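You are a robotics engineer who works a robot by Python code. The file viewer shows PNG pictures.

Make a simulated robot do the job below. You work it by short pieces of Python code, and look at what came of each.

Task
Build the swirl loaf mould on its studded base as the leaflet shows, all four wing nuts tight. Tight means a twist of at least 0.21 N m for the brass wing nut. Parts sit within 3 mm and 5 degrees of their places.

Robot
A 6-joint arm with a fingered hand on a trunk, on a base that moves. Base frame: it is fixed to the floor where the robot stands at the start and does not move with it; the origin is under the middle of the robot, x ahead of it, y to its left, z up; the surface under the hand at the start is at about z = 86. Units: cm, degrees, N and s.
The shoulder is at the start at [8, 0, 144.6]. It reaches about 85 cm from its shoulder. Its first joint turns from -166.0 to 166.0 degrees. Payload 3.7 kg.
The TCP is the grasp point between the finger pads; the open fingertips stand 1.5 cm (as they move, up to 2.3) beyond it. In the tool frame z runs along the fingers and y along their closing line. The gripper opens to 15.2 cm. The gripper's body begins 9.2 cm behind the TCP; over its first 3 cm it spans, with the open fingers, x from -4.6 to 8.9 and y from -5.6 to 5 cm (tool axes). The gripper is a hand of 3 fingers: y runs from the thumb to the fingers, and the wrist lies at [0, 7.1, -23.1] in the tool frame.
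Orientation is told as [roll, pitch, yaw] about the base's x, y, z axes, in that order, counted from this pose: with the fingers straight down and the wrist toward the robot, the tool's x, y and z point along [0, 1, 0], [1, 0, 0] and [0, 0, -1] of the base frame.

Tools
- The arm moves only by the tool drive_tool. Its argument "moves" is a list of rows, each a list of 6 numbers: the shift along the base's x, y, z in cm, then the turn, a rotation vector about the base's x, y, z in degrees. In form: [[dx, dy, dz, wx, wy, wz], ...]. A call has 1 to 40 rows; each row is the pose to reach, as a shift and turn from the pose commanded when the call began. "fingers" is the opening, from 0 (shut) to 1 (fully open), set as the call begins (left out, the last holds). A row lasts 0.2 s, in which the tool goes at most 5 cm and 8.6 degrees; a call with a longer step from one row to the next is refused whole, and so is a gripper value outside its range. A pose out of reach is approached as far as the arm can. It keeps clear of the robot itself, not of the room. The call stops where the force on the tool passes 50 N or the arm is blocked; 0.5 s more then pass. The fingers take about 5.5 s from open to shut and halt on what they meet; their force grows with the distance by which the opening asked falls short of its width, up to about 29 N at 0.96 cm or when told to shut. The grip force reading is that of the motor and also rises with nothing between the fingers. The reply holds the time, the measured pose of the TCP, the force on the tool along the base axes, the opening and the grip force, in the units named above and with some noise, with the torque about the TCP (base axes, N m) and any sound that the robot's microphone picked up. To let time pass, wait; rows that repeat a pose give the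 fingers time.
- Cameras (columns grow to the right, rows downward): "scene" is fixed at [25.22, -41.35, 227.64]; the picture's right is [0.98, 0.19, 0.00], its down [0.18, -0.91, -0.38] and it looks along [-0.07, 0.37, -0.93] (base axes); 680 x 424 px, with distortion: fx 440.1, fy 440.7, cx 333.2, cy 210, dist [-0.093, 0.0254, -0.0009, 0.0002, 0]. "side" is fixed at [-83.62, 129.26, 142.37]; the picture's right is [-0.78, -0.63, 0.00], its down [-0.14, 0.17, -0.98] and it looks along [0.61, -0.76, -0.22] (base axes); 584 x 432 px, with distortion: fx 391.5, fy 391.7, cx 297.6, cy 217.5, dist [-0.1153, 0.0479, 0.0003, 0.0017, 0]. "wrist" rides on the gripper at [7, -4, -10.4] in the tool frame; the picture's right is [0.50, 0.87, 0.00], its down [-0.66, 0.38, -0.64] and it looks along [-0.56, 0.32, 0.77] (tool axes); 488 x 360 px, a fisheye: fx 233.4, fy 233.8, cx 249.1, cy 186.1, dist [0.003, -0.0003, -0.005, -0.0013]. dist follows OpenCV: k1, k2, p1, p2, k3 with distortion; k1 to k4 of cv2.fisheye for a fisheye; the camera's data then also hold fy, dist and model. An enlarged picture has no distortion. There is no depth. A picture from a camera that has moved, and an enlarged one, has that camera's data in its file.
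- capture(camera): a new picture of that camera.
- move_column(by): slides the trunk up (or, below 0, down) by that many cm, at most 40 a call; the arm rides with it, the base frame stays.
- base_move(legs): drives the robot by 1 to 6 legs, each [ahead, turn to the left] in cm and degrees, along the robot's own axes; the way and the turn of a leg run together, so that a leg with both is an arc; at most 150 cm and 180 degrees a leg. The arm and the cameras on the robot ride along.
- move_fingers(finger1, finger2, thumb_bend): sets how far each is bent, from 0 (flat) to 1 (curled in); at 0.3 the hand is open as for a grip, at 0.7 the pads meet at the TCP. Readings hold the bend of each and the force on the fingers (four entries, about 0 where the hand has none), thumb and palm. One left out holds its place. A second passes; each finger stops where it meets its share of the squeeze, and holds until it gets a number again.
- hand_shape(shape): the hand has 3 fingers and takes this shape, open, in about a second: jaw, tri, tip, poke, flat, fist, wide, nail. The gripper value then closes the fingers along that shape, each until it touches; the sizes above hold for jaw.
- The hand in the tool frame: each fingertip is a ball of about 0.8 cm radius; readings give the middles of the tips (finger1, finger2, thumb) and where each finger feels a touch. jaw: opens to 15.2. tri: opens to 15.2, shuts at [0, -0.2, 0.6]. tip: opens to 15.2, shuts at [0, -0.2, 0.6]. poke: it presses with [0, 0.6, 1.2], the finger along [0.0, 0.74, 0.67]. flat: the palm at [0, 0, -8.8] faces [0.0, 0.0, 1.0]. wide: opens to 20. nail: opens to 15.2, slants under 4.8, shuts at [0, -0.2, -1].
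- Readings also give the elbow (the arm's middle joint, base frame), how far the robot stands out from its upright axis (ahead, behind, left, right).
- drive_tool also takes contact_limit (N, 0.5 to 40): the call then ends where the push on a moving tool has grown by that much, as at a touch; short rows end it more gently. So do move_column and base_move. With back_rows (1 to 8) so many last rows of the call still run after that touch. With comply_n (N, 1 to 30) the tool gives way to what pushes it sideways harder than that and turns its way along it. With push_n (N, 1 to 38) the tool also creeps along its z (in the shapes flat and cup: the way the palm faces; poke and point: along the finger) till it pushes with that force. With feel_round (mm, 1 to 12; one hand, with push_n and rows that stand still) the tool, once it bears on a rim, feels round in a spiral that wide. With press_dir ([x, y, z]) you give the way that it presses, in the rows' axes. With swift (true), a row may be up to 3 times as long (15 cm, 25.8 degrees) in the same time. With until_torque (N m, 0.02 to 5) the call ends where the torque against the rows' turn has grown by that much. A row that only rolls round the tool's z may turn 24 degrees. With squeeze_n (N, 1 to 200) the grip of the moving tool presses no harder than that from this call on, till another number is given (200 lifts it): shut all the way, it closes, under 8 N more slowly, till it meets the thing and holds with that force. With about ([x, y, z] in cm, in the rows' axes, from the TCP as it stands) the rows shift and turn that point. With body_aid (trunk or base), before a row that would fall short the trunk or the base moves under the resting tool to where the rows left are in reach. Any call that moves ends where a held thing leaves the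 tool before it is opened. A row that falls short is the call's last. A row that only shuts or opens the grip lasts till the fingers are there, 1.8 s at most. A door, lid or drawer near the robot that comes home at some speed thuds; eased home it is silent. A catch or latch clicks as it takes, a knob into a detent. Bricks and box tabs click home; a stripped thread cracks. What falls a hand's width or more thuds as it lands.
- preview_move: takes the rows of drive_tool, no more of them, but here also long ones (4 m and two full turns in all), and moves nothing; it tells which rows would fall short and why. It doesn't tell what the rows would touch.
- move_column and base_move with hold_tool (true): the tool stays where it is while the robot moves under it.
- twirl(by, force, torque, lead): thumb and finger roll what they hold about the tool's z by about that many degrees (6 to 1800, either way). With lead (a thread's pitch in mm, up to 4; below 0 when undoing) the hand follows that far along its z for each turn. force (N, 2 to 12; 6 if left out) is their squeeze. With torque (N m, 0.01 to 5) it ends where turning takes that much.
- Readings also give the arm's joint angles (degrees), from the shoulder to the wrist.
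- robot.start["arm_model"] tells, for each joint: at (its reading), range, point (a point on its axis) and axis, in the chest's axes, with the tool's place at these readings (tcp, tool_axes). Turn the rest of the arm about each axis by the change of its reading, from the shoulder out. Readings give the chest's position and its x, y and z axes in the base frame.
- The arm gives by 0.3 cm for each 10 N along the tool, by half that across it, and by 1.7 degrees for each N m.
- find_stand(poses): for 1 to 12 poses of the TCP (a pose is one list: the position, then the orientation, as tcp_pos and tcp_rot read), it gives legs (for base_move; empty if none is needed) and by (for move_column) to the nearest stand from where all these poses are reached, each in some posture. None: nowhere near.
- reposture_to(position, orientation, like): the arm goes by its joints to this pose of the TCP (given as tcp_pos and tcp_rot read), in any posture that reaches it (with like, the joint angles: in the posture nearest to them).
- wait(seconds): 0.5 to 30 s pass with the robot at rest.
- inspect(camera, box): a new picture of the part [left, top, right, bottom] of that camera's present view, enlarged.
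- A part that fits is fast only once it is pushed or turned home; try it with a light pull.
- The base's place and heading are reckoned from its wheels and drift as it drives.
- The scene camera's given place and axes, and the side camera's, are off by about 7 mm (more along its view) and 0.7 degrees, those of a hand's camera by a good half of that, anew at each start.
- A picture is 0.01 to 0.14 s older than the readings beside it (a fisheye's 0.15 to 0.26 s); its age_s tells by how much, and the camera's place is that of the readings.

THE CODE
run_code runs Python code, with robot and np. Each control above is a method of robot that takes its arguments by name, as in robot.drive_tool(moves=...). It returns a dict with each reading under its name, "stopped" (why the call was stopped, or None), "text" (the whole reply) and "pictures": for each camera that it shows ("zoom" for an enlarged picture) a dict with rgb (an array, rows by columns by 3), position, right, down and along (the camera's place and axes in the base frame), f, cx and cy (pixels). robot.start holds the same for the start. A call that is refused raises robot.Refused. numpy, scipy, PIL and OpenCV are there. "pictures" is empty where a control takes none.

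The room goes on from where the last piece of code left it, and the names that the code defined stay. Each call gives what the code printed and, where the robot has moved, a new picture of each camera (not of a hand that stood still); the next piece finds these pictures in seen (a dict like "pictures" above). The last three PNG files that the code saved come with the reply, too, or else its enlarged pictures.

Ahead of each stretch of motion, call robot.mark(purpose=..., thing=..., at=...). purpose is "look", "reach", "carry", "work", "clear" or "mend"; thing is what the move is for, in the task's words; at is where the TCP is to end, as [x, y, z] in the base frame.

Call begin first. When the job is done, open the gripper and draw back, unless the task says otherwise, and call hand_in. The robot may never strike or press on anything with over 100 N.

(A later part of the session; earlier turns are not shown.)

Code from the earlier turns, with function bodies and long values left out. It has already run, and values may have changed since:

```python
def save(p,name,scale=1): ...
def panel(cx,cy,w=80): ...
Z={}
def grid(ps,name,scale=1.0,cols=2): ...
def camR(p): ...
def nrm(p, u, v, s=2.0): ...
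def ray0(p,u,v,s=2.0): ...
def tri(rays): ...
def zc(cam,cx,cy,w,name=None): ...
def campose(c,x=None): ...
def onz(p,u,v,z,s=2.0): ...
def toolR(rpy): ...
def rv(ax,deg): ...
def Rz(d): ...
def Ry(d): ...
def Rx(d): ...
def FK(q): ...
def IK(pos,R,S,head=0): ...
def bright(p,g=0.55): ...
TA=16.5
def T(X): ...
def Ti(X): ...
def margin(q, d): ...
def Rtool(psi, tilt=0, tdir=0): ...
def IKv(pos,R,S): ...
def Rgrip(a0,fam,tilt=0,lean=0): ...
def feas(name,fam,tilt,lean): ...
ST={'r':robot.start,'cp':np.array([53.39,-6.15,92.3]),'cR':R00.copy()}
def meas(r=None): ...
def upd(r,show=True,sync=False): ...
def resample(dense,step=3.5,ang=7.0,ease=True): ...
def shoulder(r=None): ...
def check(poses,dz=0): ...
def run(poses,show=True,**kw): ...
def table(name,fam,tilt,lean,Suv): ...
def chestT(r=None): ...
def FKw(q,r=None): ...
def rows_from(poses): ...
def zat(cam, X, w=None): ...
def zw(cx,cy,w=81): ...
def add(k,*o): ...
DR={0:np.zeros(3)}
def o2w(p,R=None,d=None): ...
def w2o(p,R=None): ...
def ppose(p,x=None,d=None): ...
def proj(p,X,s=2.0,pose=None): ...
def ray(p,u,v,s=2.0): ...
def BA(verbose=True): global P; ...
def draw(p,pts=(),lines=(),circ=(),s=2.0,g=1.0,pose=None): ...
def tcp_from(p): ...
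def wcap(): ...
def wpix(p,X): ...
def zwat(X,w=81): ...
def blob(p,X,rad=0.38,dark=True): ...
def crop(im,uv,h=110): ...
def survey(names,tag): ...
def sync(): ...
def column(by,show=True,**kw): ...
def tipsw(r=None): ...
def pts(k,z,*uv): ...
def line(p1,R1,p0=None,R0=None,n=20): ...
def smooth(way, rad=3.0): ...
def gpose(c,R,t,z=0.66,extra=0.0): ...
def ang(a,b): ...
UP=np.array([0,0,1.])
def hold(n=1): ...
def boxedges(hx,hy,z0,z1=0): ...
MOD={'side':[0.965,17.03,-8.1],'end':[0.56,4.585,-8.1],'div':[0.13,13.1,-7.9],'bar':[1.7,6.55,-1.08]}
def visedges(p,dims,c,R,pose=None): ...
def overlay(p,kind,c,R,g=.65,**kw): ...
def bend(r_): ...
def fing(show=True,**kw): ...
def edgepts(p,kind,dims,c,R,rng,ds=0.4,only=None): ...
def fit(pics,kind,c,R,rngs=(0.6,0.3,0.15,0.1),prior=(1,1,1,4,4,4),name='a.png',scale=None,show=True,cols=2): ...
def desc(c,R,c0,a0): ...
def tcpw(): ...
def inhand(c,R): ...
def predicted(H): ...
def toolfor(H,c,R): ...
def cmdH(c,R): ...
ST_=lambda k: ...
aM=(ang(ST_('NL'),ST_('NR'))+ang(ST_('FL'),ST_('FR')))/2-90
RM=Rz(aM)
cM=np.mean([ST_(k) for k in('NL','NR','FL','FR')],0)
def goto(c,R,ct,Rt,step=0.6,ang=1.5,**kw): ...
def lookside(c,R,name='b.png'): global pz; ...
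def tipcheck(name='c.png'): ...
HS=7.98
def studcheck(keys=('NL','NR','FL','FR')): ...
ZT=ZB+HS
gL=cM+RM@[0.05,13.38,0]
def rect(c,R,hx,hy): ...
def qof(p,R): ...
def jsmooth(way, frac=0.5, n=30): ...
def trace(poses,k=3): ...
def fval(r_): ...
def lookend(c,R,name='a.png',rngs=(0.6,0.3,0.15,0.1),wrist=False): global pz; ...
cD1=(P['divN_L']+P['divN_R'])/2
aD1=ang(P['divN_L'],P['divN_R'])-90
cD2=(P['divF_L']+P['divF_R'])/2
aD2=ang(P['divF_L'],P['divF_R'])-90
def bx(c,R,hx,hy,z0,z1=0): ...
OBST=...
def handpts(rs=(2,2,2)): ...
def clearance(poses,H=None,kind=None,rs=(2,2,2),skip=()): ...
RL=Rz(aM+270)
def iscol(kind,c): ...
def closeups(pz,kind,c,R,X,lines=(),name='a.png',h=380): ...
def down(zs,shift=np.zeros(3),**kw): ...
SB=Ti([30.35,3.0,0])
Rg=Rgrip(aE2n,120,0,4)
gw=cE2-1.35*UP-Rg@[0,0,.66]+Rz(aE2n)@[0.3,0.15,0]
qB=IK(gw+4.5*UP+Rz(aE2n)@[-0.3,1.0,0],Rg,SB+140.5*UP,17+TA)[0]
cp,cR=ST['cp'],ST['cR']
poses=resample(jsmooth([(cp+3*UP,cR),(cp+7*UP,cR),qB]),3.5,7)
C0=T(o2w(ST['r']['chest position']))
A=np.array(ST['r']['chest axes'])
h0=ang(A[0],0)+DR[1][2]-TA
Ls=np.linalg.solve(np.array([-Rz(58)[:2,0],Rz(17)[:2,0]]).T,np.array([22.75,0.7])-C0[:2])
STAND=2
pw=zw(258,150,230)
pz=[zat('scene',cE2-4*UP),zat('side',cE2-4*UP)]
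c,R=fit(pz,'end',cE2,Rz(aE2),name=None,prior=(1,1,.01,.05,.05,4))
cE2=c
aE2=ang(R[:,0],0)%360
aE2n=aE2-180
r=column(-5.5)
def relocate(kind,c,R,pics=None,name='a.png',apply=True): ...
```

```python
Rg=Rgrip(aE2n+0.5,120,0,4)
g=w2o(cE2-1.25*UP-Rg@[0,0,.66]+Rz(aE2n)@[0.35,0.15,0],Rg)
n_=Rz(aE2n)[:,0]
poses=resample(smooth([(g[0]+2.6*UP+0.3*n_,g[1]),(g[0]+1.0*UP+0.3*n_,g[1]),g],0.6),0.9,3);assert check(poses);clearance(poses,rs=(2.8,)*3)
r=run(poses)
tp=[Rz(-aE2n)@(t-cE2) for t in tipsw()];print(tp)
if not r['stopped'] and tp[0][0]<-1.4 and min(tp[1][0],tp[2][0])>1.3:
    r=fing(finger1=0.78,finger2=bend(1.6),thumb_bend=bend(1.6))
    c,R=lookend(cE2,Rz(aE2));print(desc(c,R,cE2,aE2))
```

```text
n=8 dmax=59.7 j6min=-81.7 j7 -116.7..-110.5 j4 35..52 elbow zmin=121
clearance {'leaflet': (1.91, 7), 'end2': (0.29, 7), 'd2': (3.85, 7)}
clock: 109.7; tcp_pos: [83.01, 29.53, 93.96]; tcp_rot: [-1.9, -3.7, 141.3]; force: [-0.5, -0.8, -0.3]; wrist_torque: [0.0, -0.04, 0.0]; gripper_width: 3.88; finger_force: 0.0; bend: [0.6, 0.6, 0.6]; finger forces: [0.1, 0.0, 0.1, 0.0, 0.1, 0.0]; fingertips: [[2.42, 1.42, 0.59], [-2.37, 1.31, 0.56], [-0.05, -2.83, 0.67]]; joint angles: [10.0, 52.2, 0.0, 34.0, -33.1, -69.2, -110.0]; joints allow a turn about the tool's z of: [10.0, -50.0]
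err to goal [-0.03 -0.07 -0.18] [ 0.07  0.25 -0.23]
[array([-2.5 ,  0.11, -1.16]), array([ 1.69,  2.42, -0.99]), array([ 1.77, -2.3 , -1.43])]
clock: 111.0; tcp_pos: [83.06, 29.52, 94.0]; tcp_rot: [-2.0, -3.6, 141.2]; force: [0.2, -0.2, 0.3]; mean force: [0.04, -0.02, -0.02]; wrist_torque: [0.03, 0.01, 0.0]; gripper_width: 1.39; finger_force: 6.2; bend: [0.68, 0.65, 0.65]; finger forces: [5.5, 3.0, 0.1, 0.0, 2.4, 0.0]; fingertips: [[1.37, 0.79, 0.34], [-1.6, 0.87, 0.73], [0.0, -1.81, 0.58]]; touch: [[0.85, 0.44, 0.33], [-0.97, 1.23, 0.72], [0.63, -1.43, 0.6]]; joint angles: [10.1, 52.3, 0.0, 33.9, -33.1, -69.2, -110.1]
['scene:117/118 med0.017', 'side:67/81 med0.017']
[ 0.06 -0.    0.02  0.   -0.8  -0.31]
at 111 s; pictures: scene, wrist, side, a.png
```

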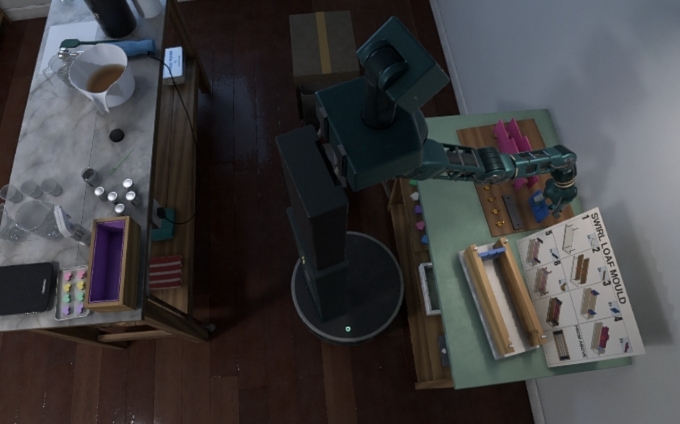

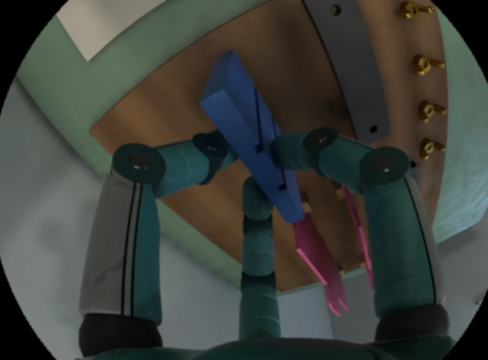

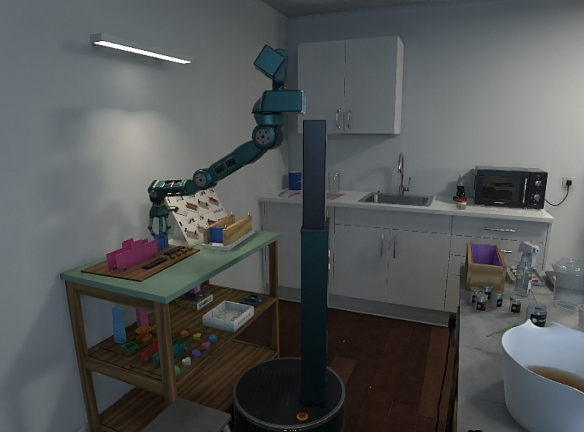

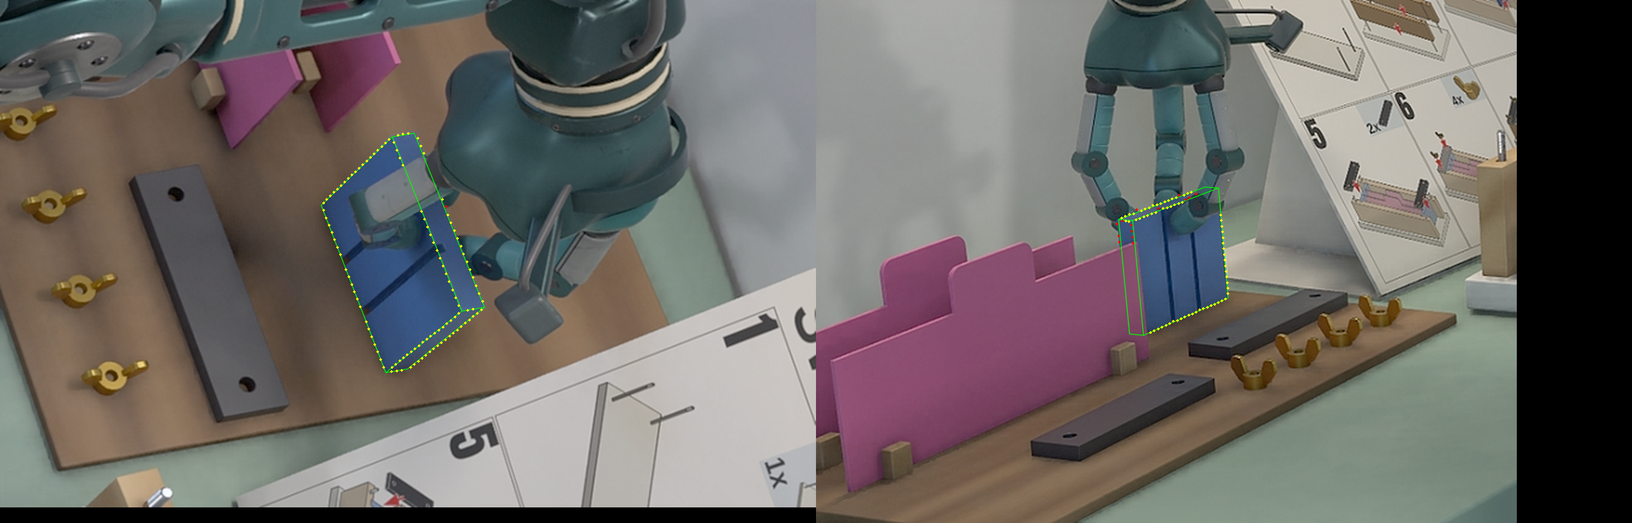

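```python
H=inhand(c,R);RR=Rz(aM+90);gR=cM+RM@[0.05,-13.38,0];gR[2]=ZT
robot.mark(purpose='carry',thing='second end plate',at=toolfor(H,gR,RR)[0].tolist())
del OBST['end2']
r=column(6.0)
c,R=lookend(*predicted(H),rngs=(0.9,0.6,0.3,0.15,0.1));print(desc(c,R,cE2,aE2))
H=cmdH(c,R);cp,cR=ST['cp'],ST['cR']
way=[(cp+5.5*UP+Ti([-3,1,0]),cR),toolfor(H,Ti([78,-10,108.3]),Rz(aE2-25)),toolfor(H,gR+(HS+4)*UP+RM@[0,3,0],RR),toolfor(H,gR+(HS+2.0)*UP+RM@[0,0.4,0],RR)]
poses=resample(smooth(way,[3,10,3]),3.0,6);print(check(poses));trace(poses,2);clearance(poses,H,'end')
```

```text
clock: 112.3; tcp_pos: [83.0, 29.64, 100.01]; tcp_rot: [-1.9, -3.7, 141.2]; force: [0.5, 0.8, -0.8]; wrist_torque: [0.01, -0.02, -0.02]; gripper_width: 1.32; finger_force: 6.4; bend: [0.67, 0.66, 0.65]; finger forces: [6.2, 3.2, 0.1, 0.0, 2.9, 0.1]; fingertips: [[1.37, 0.79, 0.34], [-1.39, 0.74, 0.58], [0.05, -1.58, 0.44]]; touch: [[0.89, 0.47, 0.35], [-0.93, 1.05, 0.56], [0.63, -1.27, 0.52]]; joint angles: [10.1, 52.2, 0.0, 33.9, -33.1, -69.2, -110.0]
['scene:117/117 med0.021', 'side:98/105 med0.016']
[ 0.22 -0.06  5.92  0.39  0.84 -0.32]
n=21 dmax=58.9 j6min=-110.0 j7 -121.2..-83.8 j4 42..82 elbow zmin=122
True
(88,6,101|4) (85,5,105|4) (83,0,106|4) (81,-5,107|4) (78,-11,108|4) (76,-16,108|4) (74,-21,108|4) (72,-25,108|4) (71,-30,108|4) (69,-35,107|4) (69,-37,106|4) (69,-37,106|4)
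clearance {'d1': (3.55, 1), 'd2': (3.73, 0), 'leaflet': (2.69, 4), 'sF': (2.01, 20), 'sN': (2.01, 20), 'NR': (1.46, 20), 'FR': (1.46, 20)}
at 112 s; pictures: scene, wrist, side, a.png
```

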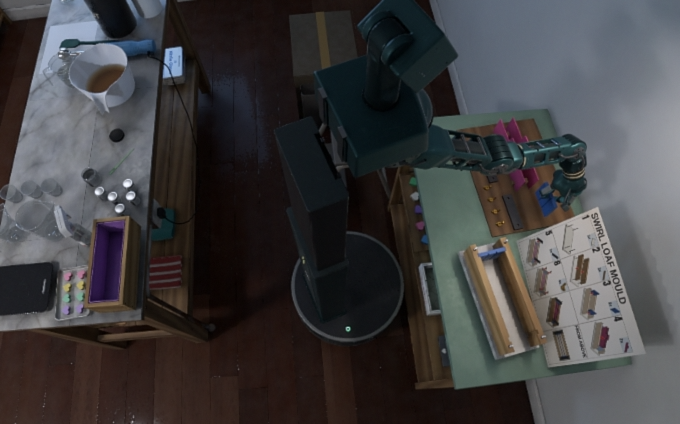

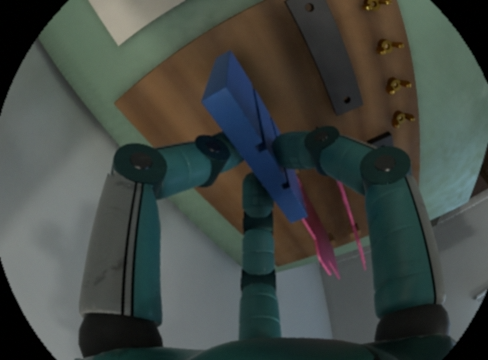

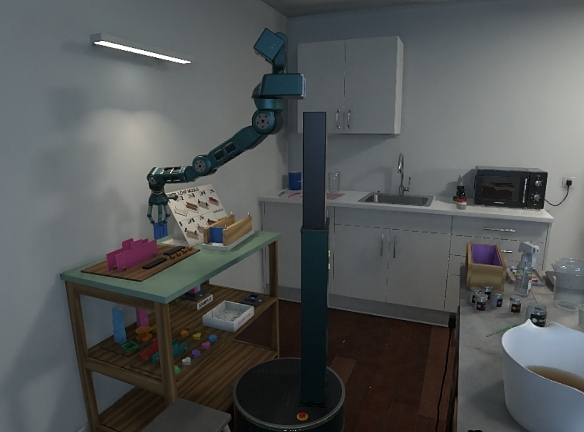

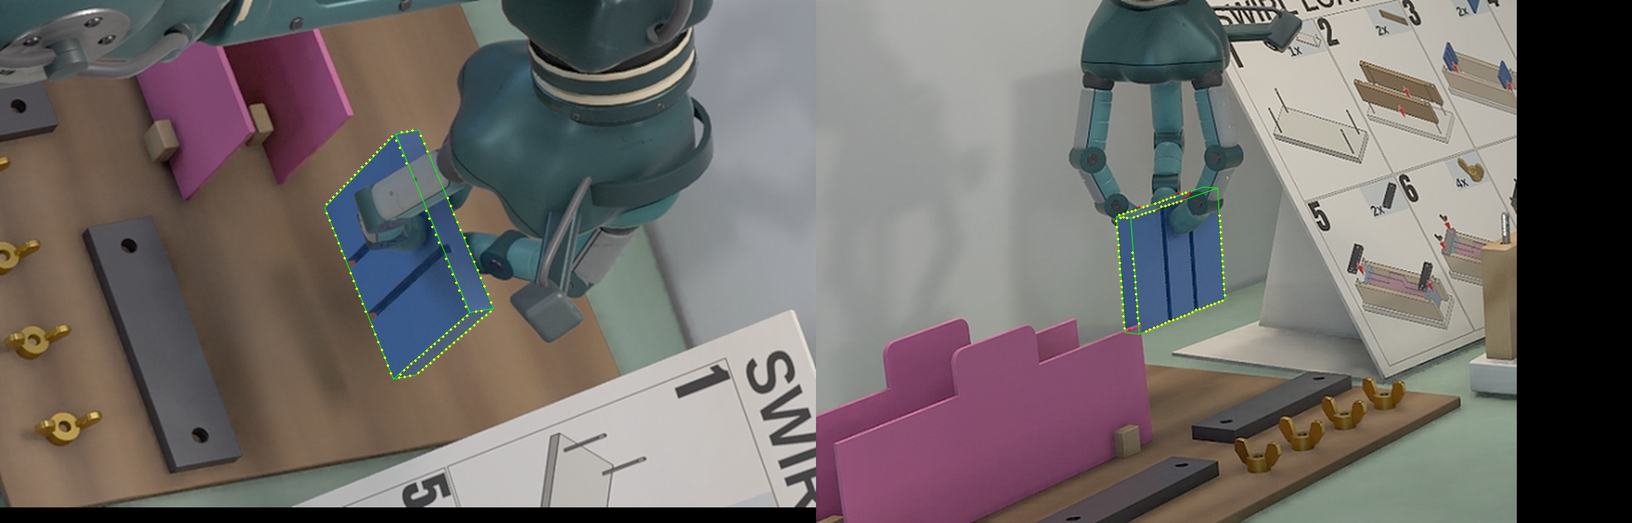

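```python
way[0]=(cp+5.5*UP+Ti([-4,1,0]),cR);way[1]=toolfor(H,Ti([77,-10,108.3]),Rz(aE2-25))
poses=resample(smooth(way,[3,10,3]),3.0,6);assert check(poses)
r=run(poses)
c,R=lookend(*predicted(H),rngs=(0.9,0.6,0.3,0.15,0.1));print(desc(c,R,gR+HS*UP,aM+90))
```

```text
n=21 dmax=58.9 j6min=-110.1 j7 -122.0..-83.8 j4 42..85 elbow zmin=121
clock: 116.9; tcp_pos: [76.27, -16.65, 105.79]; tcp_rot: [-1.1, -4.3, 54.9]; force: [-0.4, -0.1, 0.0]; wrist_torque: [-0.04, -0.01, -0.03]; gripper_width: 1.31; finger_force: 6.5; bend: [0.67, 0.66, 0.65]; finger forces: [6.0, 3.2, 0.1, 0.1, 2.7, 0.0]; fingertips: [[1.37, 0.79, 0.34], [-1.39, 0.74, 0.58], [0.05, -1.58, 0.44]]; touch: [[0.9, 0.53, 0.32], [-0.85, 1.11, 0.53], [0.58, -1.34, 0.56]]; joint angles: [57.3, 54.3, 0.0, 42.1, -36.0, -100.7, -84.0]; joints allow a turn about the tool's z of: [10.0, -80.0]
err to goal [-0.04  0.05 -0.1 ] [ 0.27  0.26 -0.05]
['scene:80/84 med0.031', 'side:107/119 med0.023']
[ 0.61  0.33  2.03 -0.01  0.29  1.45]
at 117 s; pictures: scene, wrist, side, a.png
```

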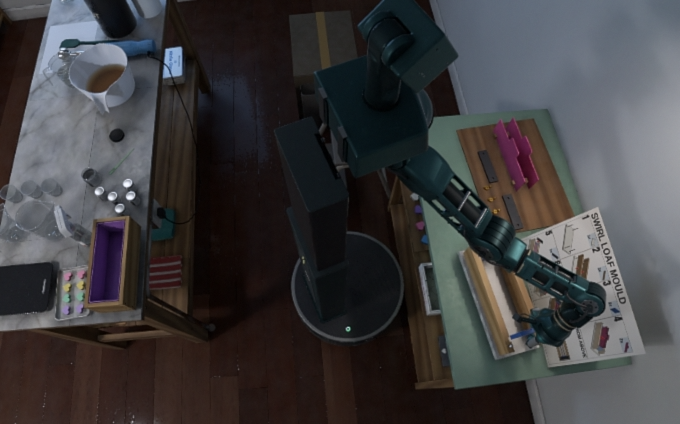

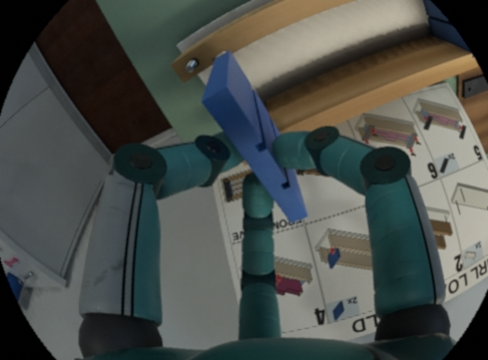

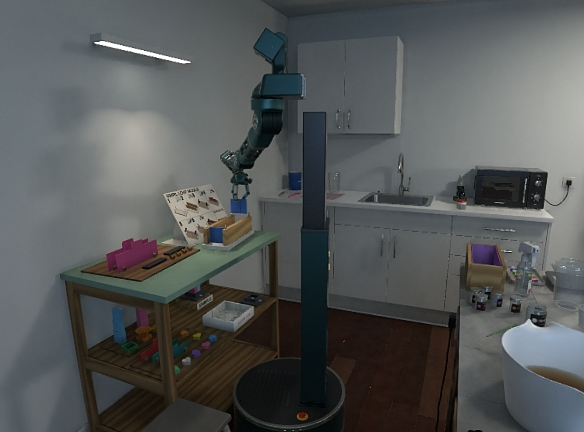

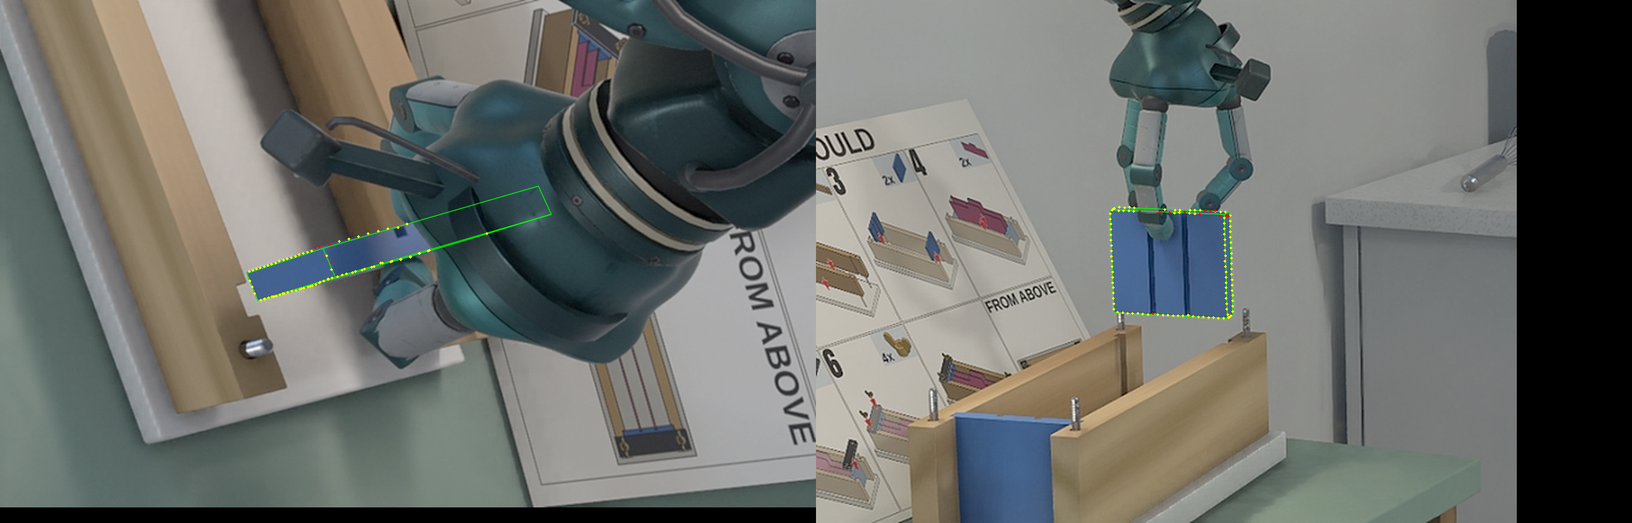

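```python
for hx,hy in ((0.56,4.585),(0.58,4.585),(0.6,4.585),(0.59,4.61)):
    MOD['end']=[hx,hy,-HS];c,R=fit(pz,'end',c,R,name=None,rngs=(0.2,0.12,0.08));print(hx,hy,desc(c,R,gR+HS*UP,aM+90))
MOD['end']=[0.585,4.6,-HS];c,R=fit(pz,'end',c,R,name=None,rngs=(0.2,0.12,0.08))
ct=gR+(HS+0.4)*UP
r=goto(c,R,ct,RR,step=0.7)
c,R=lookend(ct,RR,name=None,rngs=(0.3,0.15,0.1));print(desc(c,R,gR+HS*UP,aM+90))
closeups(pz,'end',c,R,gR+RM@[-3,0,1.5],lines=rect(gR,RM,4.72,0.65))
print([Rz(-aM-90)@(c+R@[0,s_*4.585,-HS]-gR)-[0,s_*4.585,0] for s_ in(1,-1)])
```

```text
['scene:81/84 med0.032', 'side:107/119 med0.022']
0.56 4.585 [ 0.61  0.33  2.03 -0.02  0.31  1.46]
['scene:83/84 med0.016', 'side:105/118 med0.017']
0.58 4.585 [0.62 0.34 2.04 0.01 0.22 1.42]
['scene:80/83 med0.013', 'side:104/117 med0.017']
0.6 4.585 [0.62 0.34 2.04 0.03 0.21 1.47]
['scene:79/86 med0.017', 'side:107/119 med0.017']
0.59 4.61 [0.58 0.31 2.03 0.05 0.42 0.68]
['scene:79/84 med0.014', 'side:107/119 med0.016']
n=3 dmax=60.1 j6min=-98.9 j7 -82.4..-78.7 j4 29..39 elbow zmin=130
clock: 118.1; tcp_pos: [76.86, -17.03, 104.06]; tcp_rot: [-1.0, -4.4, 54.0]; force: [-0.5, -0.4, -0.7]; wrist_torque: [-0.04, -0.03, 0.02]; gripper_width: 1.31; finger_force: 6.7; bend: [0.67, 0.66, 0.65]; finger forces: [6.0, 3.2, 0.0, 0.0, 2.9, 0.0]; fingertips: [[1.37, 0.79, 0.34], [-1.39, 0.74, 0.58], [0.05, -1.58, 0.44]]; touch: [[0.93, 0.53, 0.34], [-0.75, 1.11, 0.58], [0.57, -1.29, 0.55]]; joint angles: [57.5, 58.6, 0.0, 29.3, -35.0, -94.4, -78.7]; joints allow a turn about the tool's z of: [0.0, -90.0]
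err to goal [ 0.02  0.07 -0.19] [-0.    0.11 -0.14]
['scene:83/85 med0.016', 'side:105/116 med0.013']
[ 0.02 -0.02  0.43 -0.06 -0.07  0.25]
[array([ 0.01, -0.03,  0.42]), array([ 0.05, -0.03,  0.43])]
at 118 s; pictures: scene, wrist, side, a.png
```

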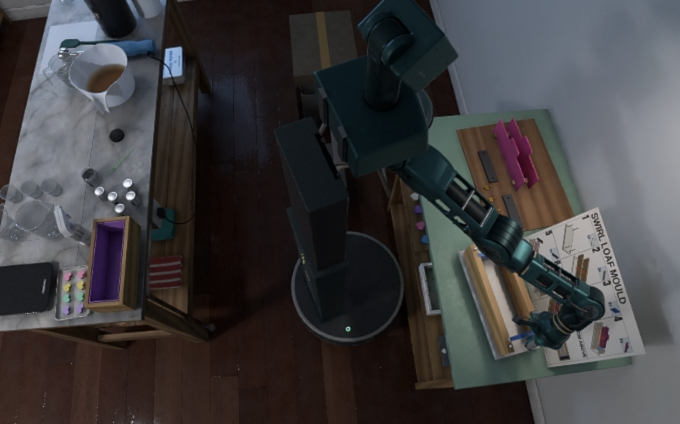

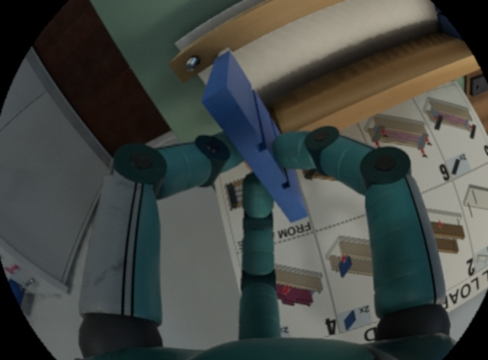

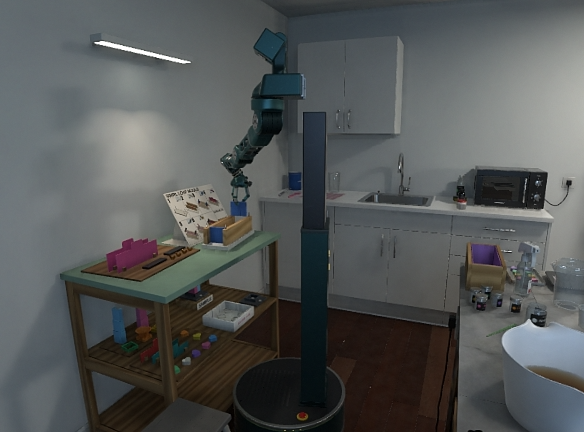

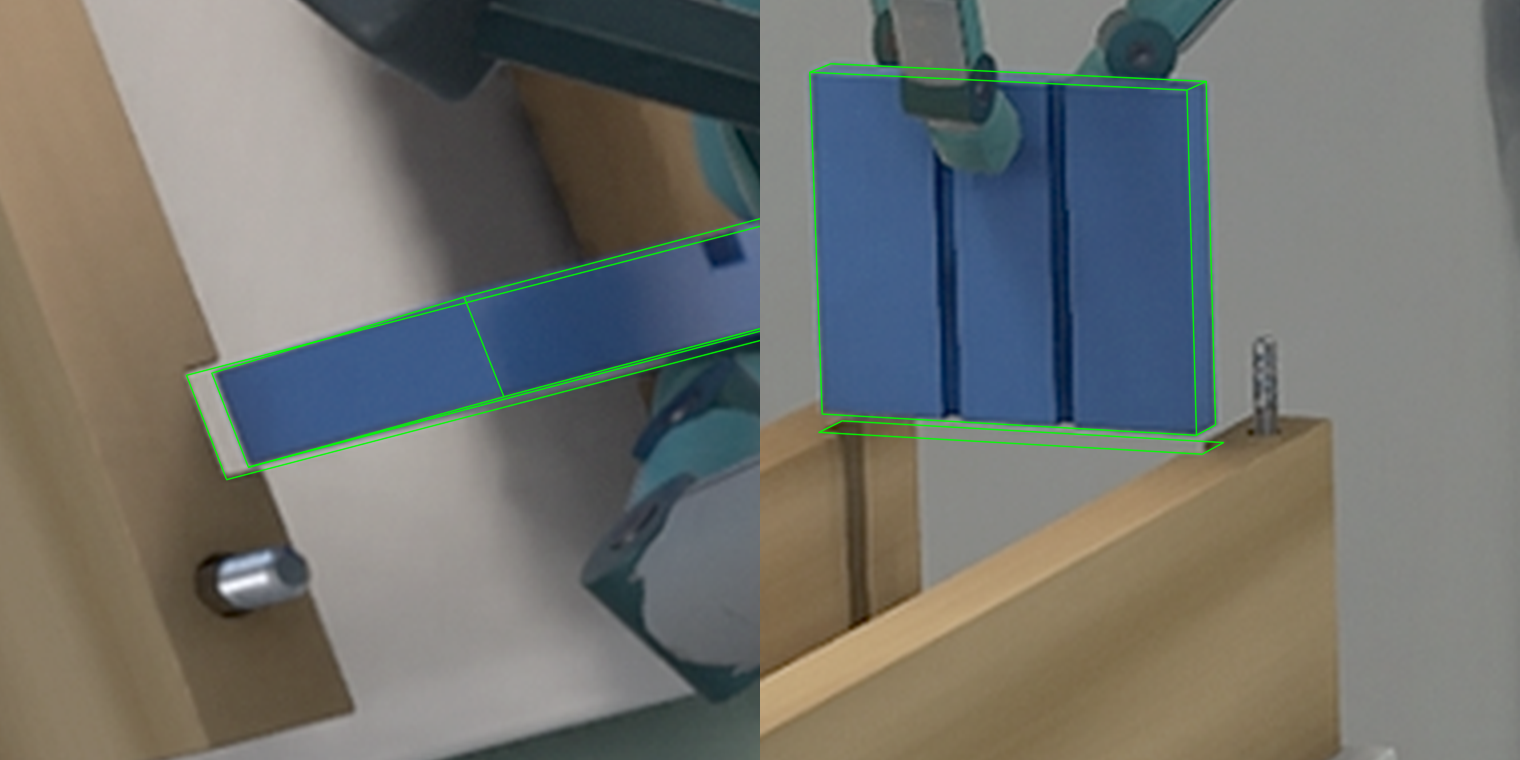

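```python
H=inhand(c,R)
r=column(-8.45,contact_limit=2.5)
c,R=predicted(H);print(desc(c,R,gR,aM+90))
pz=[zat('scene',gR),zat('side',gR)];closeups(pz,'end',gR,RR,gR+RM@[-2,0,0])
```

```text
clock: 123.8; tcp_pos: [76.74, -17.19, 95.59]; tcp_rot: [-1.0, -4.4, 54.1]; force: [-0.7, 0.4, 0.7]; wrist_torque: [0.0, 0.0, 0.0]; gripper_width: 1.3; finger_force: 6.0; bend: [0.67, 0.66, 0.65]; finger forces: [6.2, 3.1, 0.0, 0.1, 2.5, 0.1]; fingertips: [[1.37, 0.79, 0.34], [-1.4, 0.81, 0.54], [0.05, -1.58, 0.44]]; touch: [[0.89, 0.49, 0.31], [-0.78, 1.06, 0.65], [0.54, -1.19, 0.48]]; joint angles: [57.6, 59.0, 0.0, 28.2, -35.0, -93.7, -78.4]
[ 0.02 -0.03  0.01 -0.07  0.01  0.41]
at 124 s; pictures: scene, wrist, side, a.png
```

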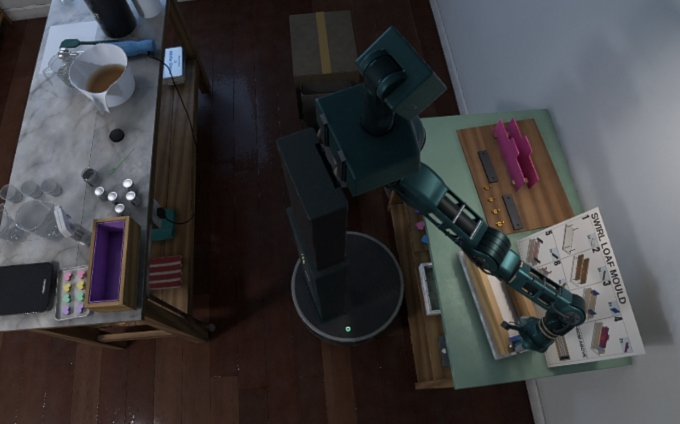

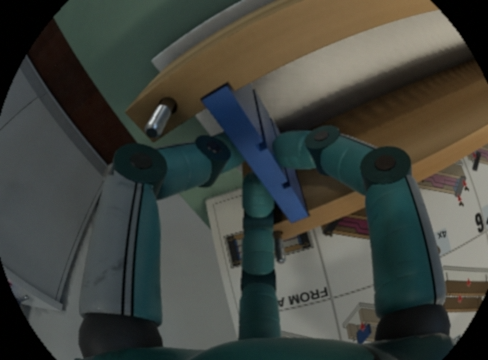

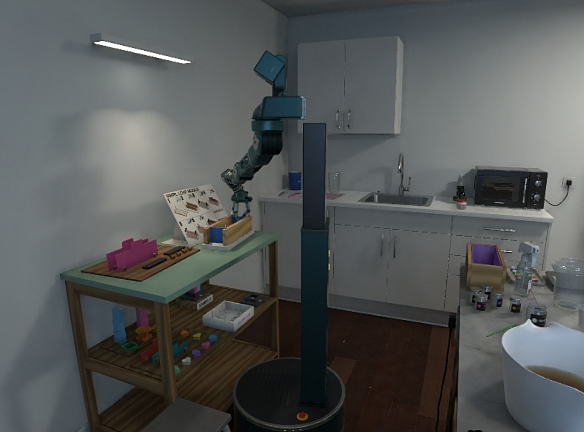

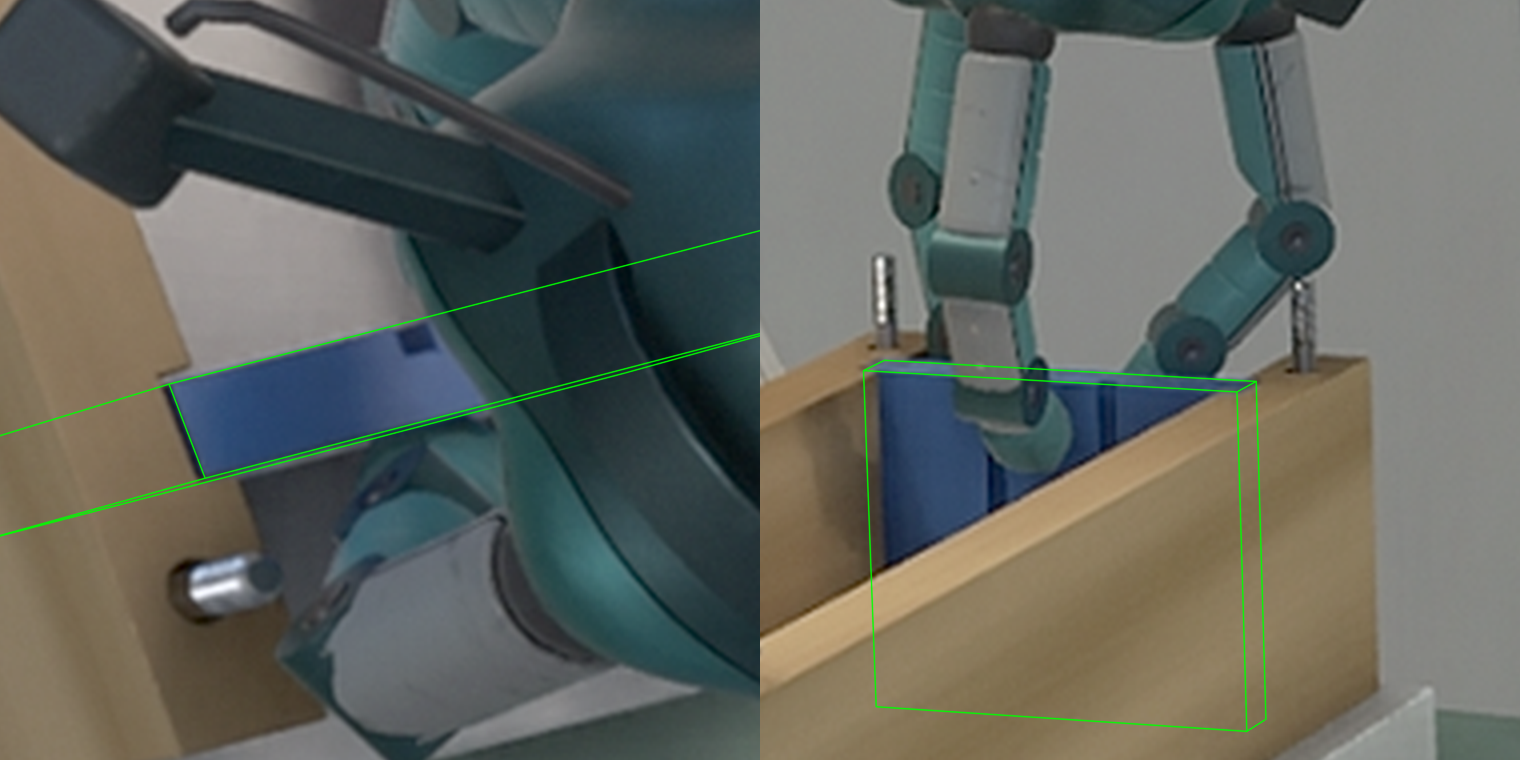

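```python
robot.mark(purpose='clear',thing='second end plate',at=(ST['cp']+7*UP).tolist())
r=run(hold(1),fingers=fval(2.2))
OBST['endR']=bx(gR,RR,.58,4.6,-8)
ZD=[zat('scene',cD1+Rz(aD1)@[2.5,7,-3]),zat('scene',cD1+Rz(aD1)@[2.5,-7,-3]),zat('side',cD1+Rz(aD1)@[2.5,0,-3])]
for hx,hy,hz in ((0.13,13.1,7.9),(0.12,13.05,7.8),(0.14,13.05,7.8),(0.12,13.1,7.75),(0.12,13.1,7.8)):
    MOD['div']=[hx,hy,-hz];c,R=fit(ZD,'div',cD1,Rz(aD1),name=None,rngs=(0.15,0.1,0.06));print(hx,hy,hz,desc(c,R,cD1,aD1))
MOD['div']=[0.125,13.08,-7.8];c,R=fit(ZD,'div',cD1,Rz(aD1),name=None,rngs=(0.15,0.1,0.06))
def corners(pics,kind,c,R,pts,name='a.png',lines=(),h=130,s=6):
    ims=[]
    for p in pics:
        im=draw(p,lines=[(a,b) for i,a,b in visedges(p,MOD[kind],c,R)]+list(lines),s=s,g=.7)
        for X in pts:
            uv=proj(p,X,s)
            if 0<uv[0]<im.shape[1] and 0<uv[1]<im.shape[0]: ims.append(crop(im,uv,h))
    grid(ims,name,1,min(len(ims),max(2,1500//(2*h))))
corners(ZD,'div',c,R,[c+R@[0,a*13.08,z] for a in(1,-1) for z in(0,-7.8)],h=170)
print(c,cE2)
```

```text
clock: 124.6; tcp_pos: [76.83, -17.17, 95.66]; tcp_rot: [-1.0, -4.4, 54.1]; force: [0.0, -0.2, 0.3]; mean force: [-0.31, 0.18, 0.72]; wrist_torque: [-0.01, 0.01, -0.01]; gripper_width: 2.68; finger_force: 0.0; bend: [0.65, 0.65, 0.63]; finger forces: [0.0, 0.0, 0.0, 0.1, 0.1, 0.0]; fingertips: [[1.68, 1.08, 0.35], [-1.55, 0.89, 0.55], [0.02, -1.79, 0.54]]; joint angles: [57.6, 58.9, 0.0, 28.2, -35.0, -93.6, -78.3]; joints allow a turn about the tool's z of: [0.0, -90.0]
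err to goal [-0.01 -0.07 -0.14] [-0.    0.11 -0.04]
['scene:86/86 med0.012', 'scene:88/106 med0.022', 'side:81/138 med0.041']
0.13 13.1 7.9 [0.02 0.05 0.04 0.16 1.14 0.05]
['scene:85/85 med0.015', 'scene:87/106 med0.016', 'side:103/137 med0.032']
0.12 13.05 7.8 [ 0.01 -0.    0.07  0.27  1.65  0.22]
['scene:85/85 med0.007', 'scene:86/104 med0.016', 'side:93/138 med0.036']
0.14 13.05 7.8 [0.   0.01 0.05 0.24 1.4  0.17]
['scene:80/87 med0.024', 'scene:85/107 med0.026', 'side:114/143 med0.027']
0.12 13.1 7.75 [0.06 0.06 0.01 0.16 1.94 0.03]
['scene:83/87 med0.023', 'scene:85/107 med0.026', 'side:113/139 med0.030']
0.12 13.1 7.8 [0.05 0.05 0.03 0.19 1.7  0.04]
['scene:86/86 med0.017', 'scene:88/106 med0.022', 'side:107/138 med0.041']
[71.77 48.64 94.57] [83.02 30.   94.73]
at 125 s; pictures: scene, wrist, side, a.png
```

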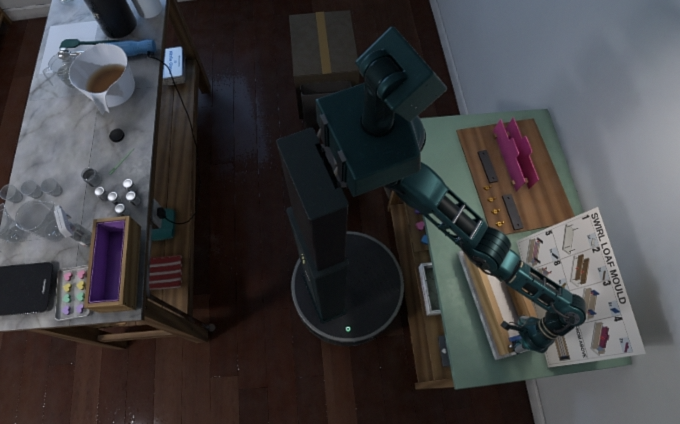

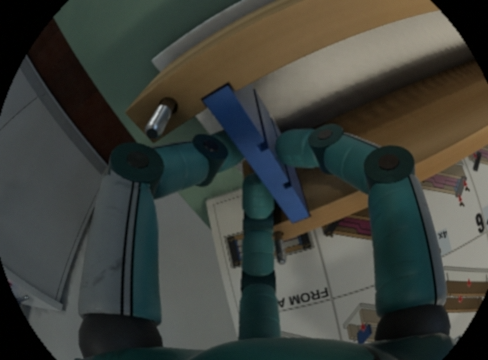

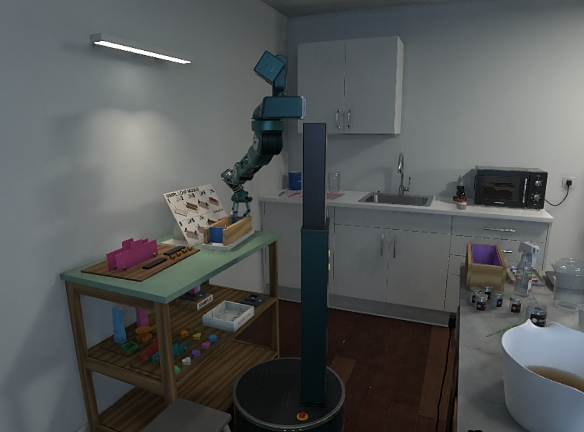

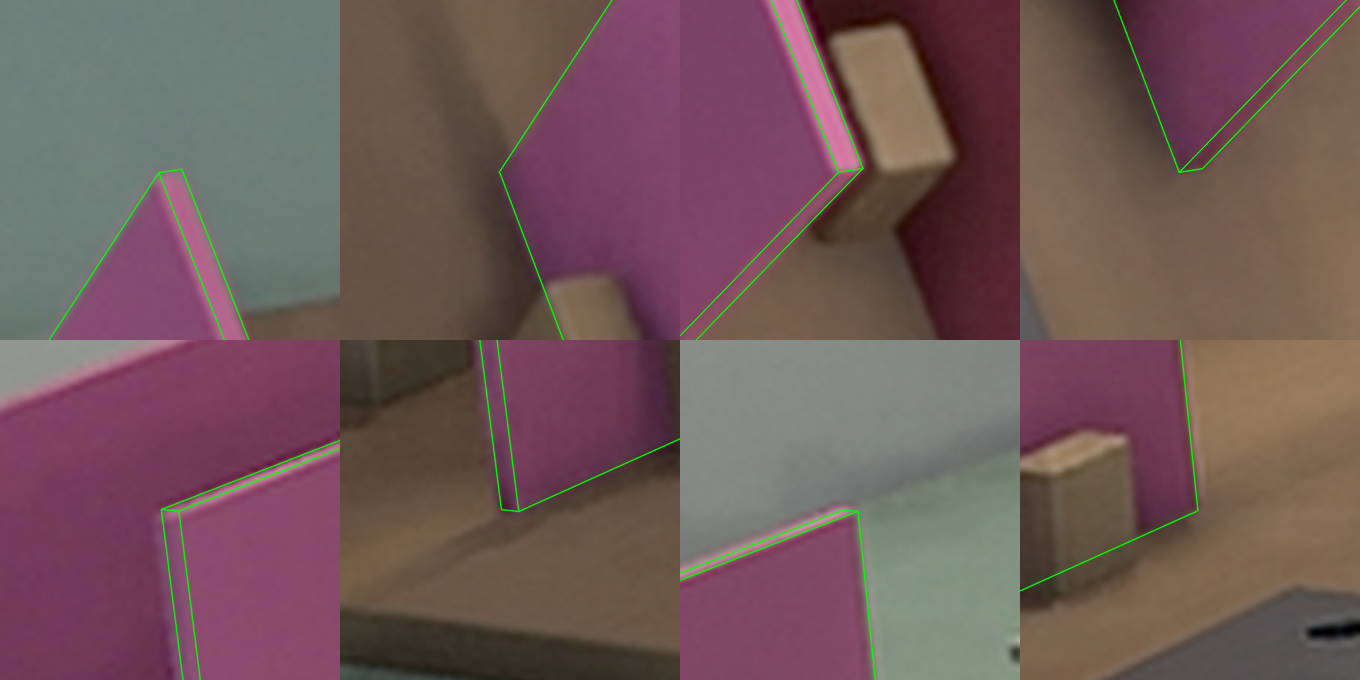

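```python
MOD['div']=[0.14,13.1,-7.82]
c1,R1=fit(ZD,'div',cD1,Rz(aD1),name=None,rngs=(0.15,0.1,0.06),prior=(1,1,1,.05,4,4));print(desc(c1,R1,cD1,aD1))
c2,R2=fit(ZD,'div',cD2,Rz(aD2),name=None,rngs=(0.15,0.1,0.06),prior=(1,1,1,.05,4,4));print(desc(c2,R2,cD2,aD2))
Rg=Rgrip(aD1+0.3,120,0,8);n_=Rz(aD1)[:,0]
gD=lambda c,R,Rg:w2o(c+R@[0,0,1.05]-Rg@[0,0,.6]-0.02*n_,Rg)
g=gD(c1,R1,Rg)
cp,cR=ST['cp'],ST['cR']
way=[(cp+8*UP+RM@[0,-0.1,0],cR),w2o(Ti([75,-5,104.5]),Rgrip(TA-12,120,0,6)),(g[0]+8*UP+0.5*n_,g[1]),(g[0]+4.0*UP+0.5*n_,g[1])]
poses=resample(smooth(way,[4,10,3]),3.8,7);assert check(poses);clearance(poses[1:],rs=(2.2,)*3)
robot.mark(purpose='reach',thing='first divider',at=g[0].tolist())
r=run(poses,fingers=fval(2.3),squeeze_n=20)
tipcheck()
pw=zw(258,150,200);save(overlay(pw,'div',c1,R1,circ=[(t,.8) for t in tipsw()]),'a.png',.8)
print([Rz(-aD1)@(t-c1) for t in tipsw()])
Z['gL']=zat('scene',gL);Z['gR']=zat('scene',gR)
def slots(g_,Rr,du=0,dv=0): return rect(g_,RM,4.6,0.585)+rect(g_+Rr@[0.38,1.385,0],RM,.2,.205)+rect(g_+Rr@[0.38,-1.385,0],RM,.2,.205)
grid([crop(draw(Z[k],lines=slots(g_,Rr),s=6,g=.8),proj(Z[k],g_,6),700)[430:970] for k,g_,Rr in(('gL',gL,RL),('gR',gR,RR))],'b.png',1,1)
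```

```text
['scene:86/86 med0.018', 'scene:89/107 med0.019', 'side:118/140 med0.036']
[0.02 0.06 0.03 0.09 1.34 0.04]
['scene:79/79 med0.015', 'scene:82/93 med0.015', 'side:81/92 med0.035']
[ 0.02  0.01 -0.01 -0.    1.55 -0.03]
n=23 dmax=59.6 j6min=-115.7 j7 -128.3..-81.6 j4 36..101 elbow zmin=112
Traceback (most recent call last):
  File "code63", line 9, in <module>
    poses=resample(smooth(way,[4,10,3]),3.8,7);assert check(poses);clearance(poses[1:],rs=(2.2,)*3)
                                                      ~~~~~^^^^^^^
AssertionError
at 125 s; pictures: none, as the robot has not moved
```

```python
way=[(cp+7*UP+RM@[0,-0.1,0],cR),w2o(Ti([76.5,-5,103]),Rgrip(TA-6,120,0,6)),(g[0]+7.5*UP+0.5*n_,g[1]),(g[0]+4.0*UP+0.5*n_,g[1])]
poses=resample(smooth(way,[3,10,3]),3.8,7);assert check(poses);clearance(poses[1:],rs=(2.2,)*3)
poses=[(cp+0.6*UP+RM@[0,-0.1,0],cR)]+poses
robot.mark(purpose='reach',thing='first divider',at=g[0].tolist())
r=run(poses,fingers=fval(2.3),squeeze_n=20)
tipcheck()
pw=zw(258,150,200);save(overlay(pw,'div',c1,R1,circ=[(t,.8) for t in tipsw()]),'a.png',.8)
print([Rz(-aD1)@(t-c1) for t in tipsw()])
Z['gL']=zat('scene',gL);Z['gR']=zat('scene',gR)
def slots(g_,Rr,du=0,dv=0): return rect(g_,RM,4.6,0.585)+rect(g_+Rr@[0.38,1.385,0],RM,.2,.205)+rect(g_+Rr@[0.38,-1.385,0],RM,.2,.205)
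grid([crop(draw(Z[k],lines=slots(g_,Rr),s=6,g=.8),proj(Z[k],g_,6),700)[430:970] for k,g_,Rr in(('gL',gL,RL),('gR',gR,RR))],'b.png',1,1)
```

```text
n=23 dmax=59.6 j6min=-112.3 j7 -129.7..-81.6 j4 36..97 elbow zmin=112
clearance {'sN': (3.11, 0), 'sF': (2.85, 0), 'NR': (2.03, 0), 'FR': (1.74, 0), 'endR': (2.29, 0), 'FL': (4.23, 10), 'd1t': (1.5, 21), 'd2t': (2.85, 21), 'd1': (4.1, 21), 'd2': (4.87, 21)}
clock: 130.0; tcp_pos: [72.06, 48.2, 100.06]; tcp_rot: [-4.1, -6.9, 141.5]; force: [-0.3, -0.3, -0.4]; wrist_torque: [-0.01, 0.03, 0.01]; gripper_width: 3.05; finger_force: 0.1; bend: [0.62, 0.63, 0.62]; finger forces: [0.0, 0.0, 0.0, 0.1, 0.0, 0.0]; fingertips: [[1.97, 1.2, 0.61], [-1.97, 1.06, 0.61], [0.0, -2.27, 0.63]]; joint angles: [-10.8, 53.6, 0.0, 49.7, -32.4, -94.1, -100.8]; joints allow a turn about the tool's z of: [20.0, -70.0]
err to goal [-0.04 -0.02 -0.15] [ 0.05 -0.07  0.13]
[array([-1.93,  0.05,  4.84]), array([1.54, 1.91, 5.1 ]), array([ 1.53, -1.92,  4.54])]
at 130 s; pictures: scene, wrist, side, c.png, a.png, b.png
```

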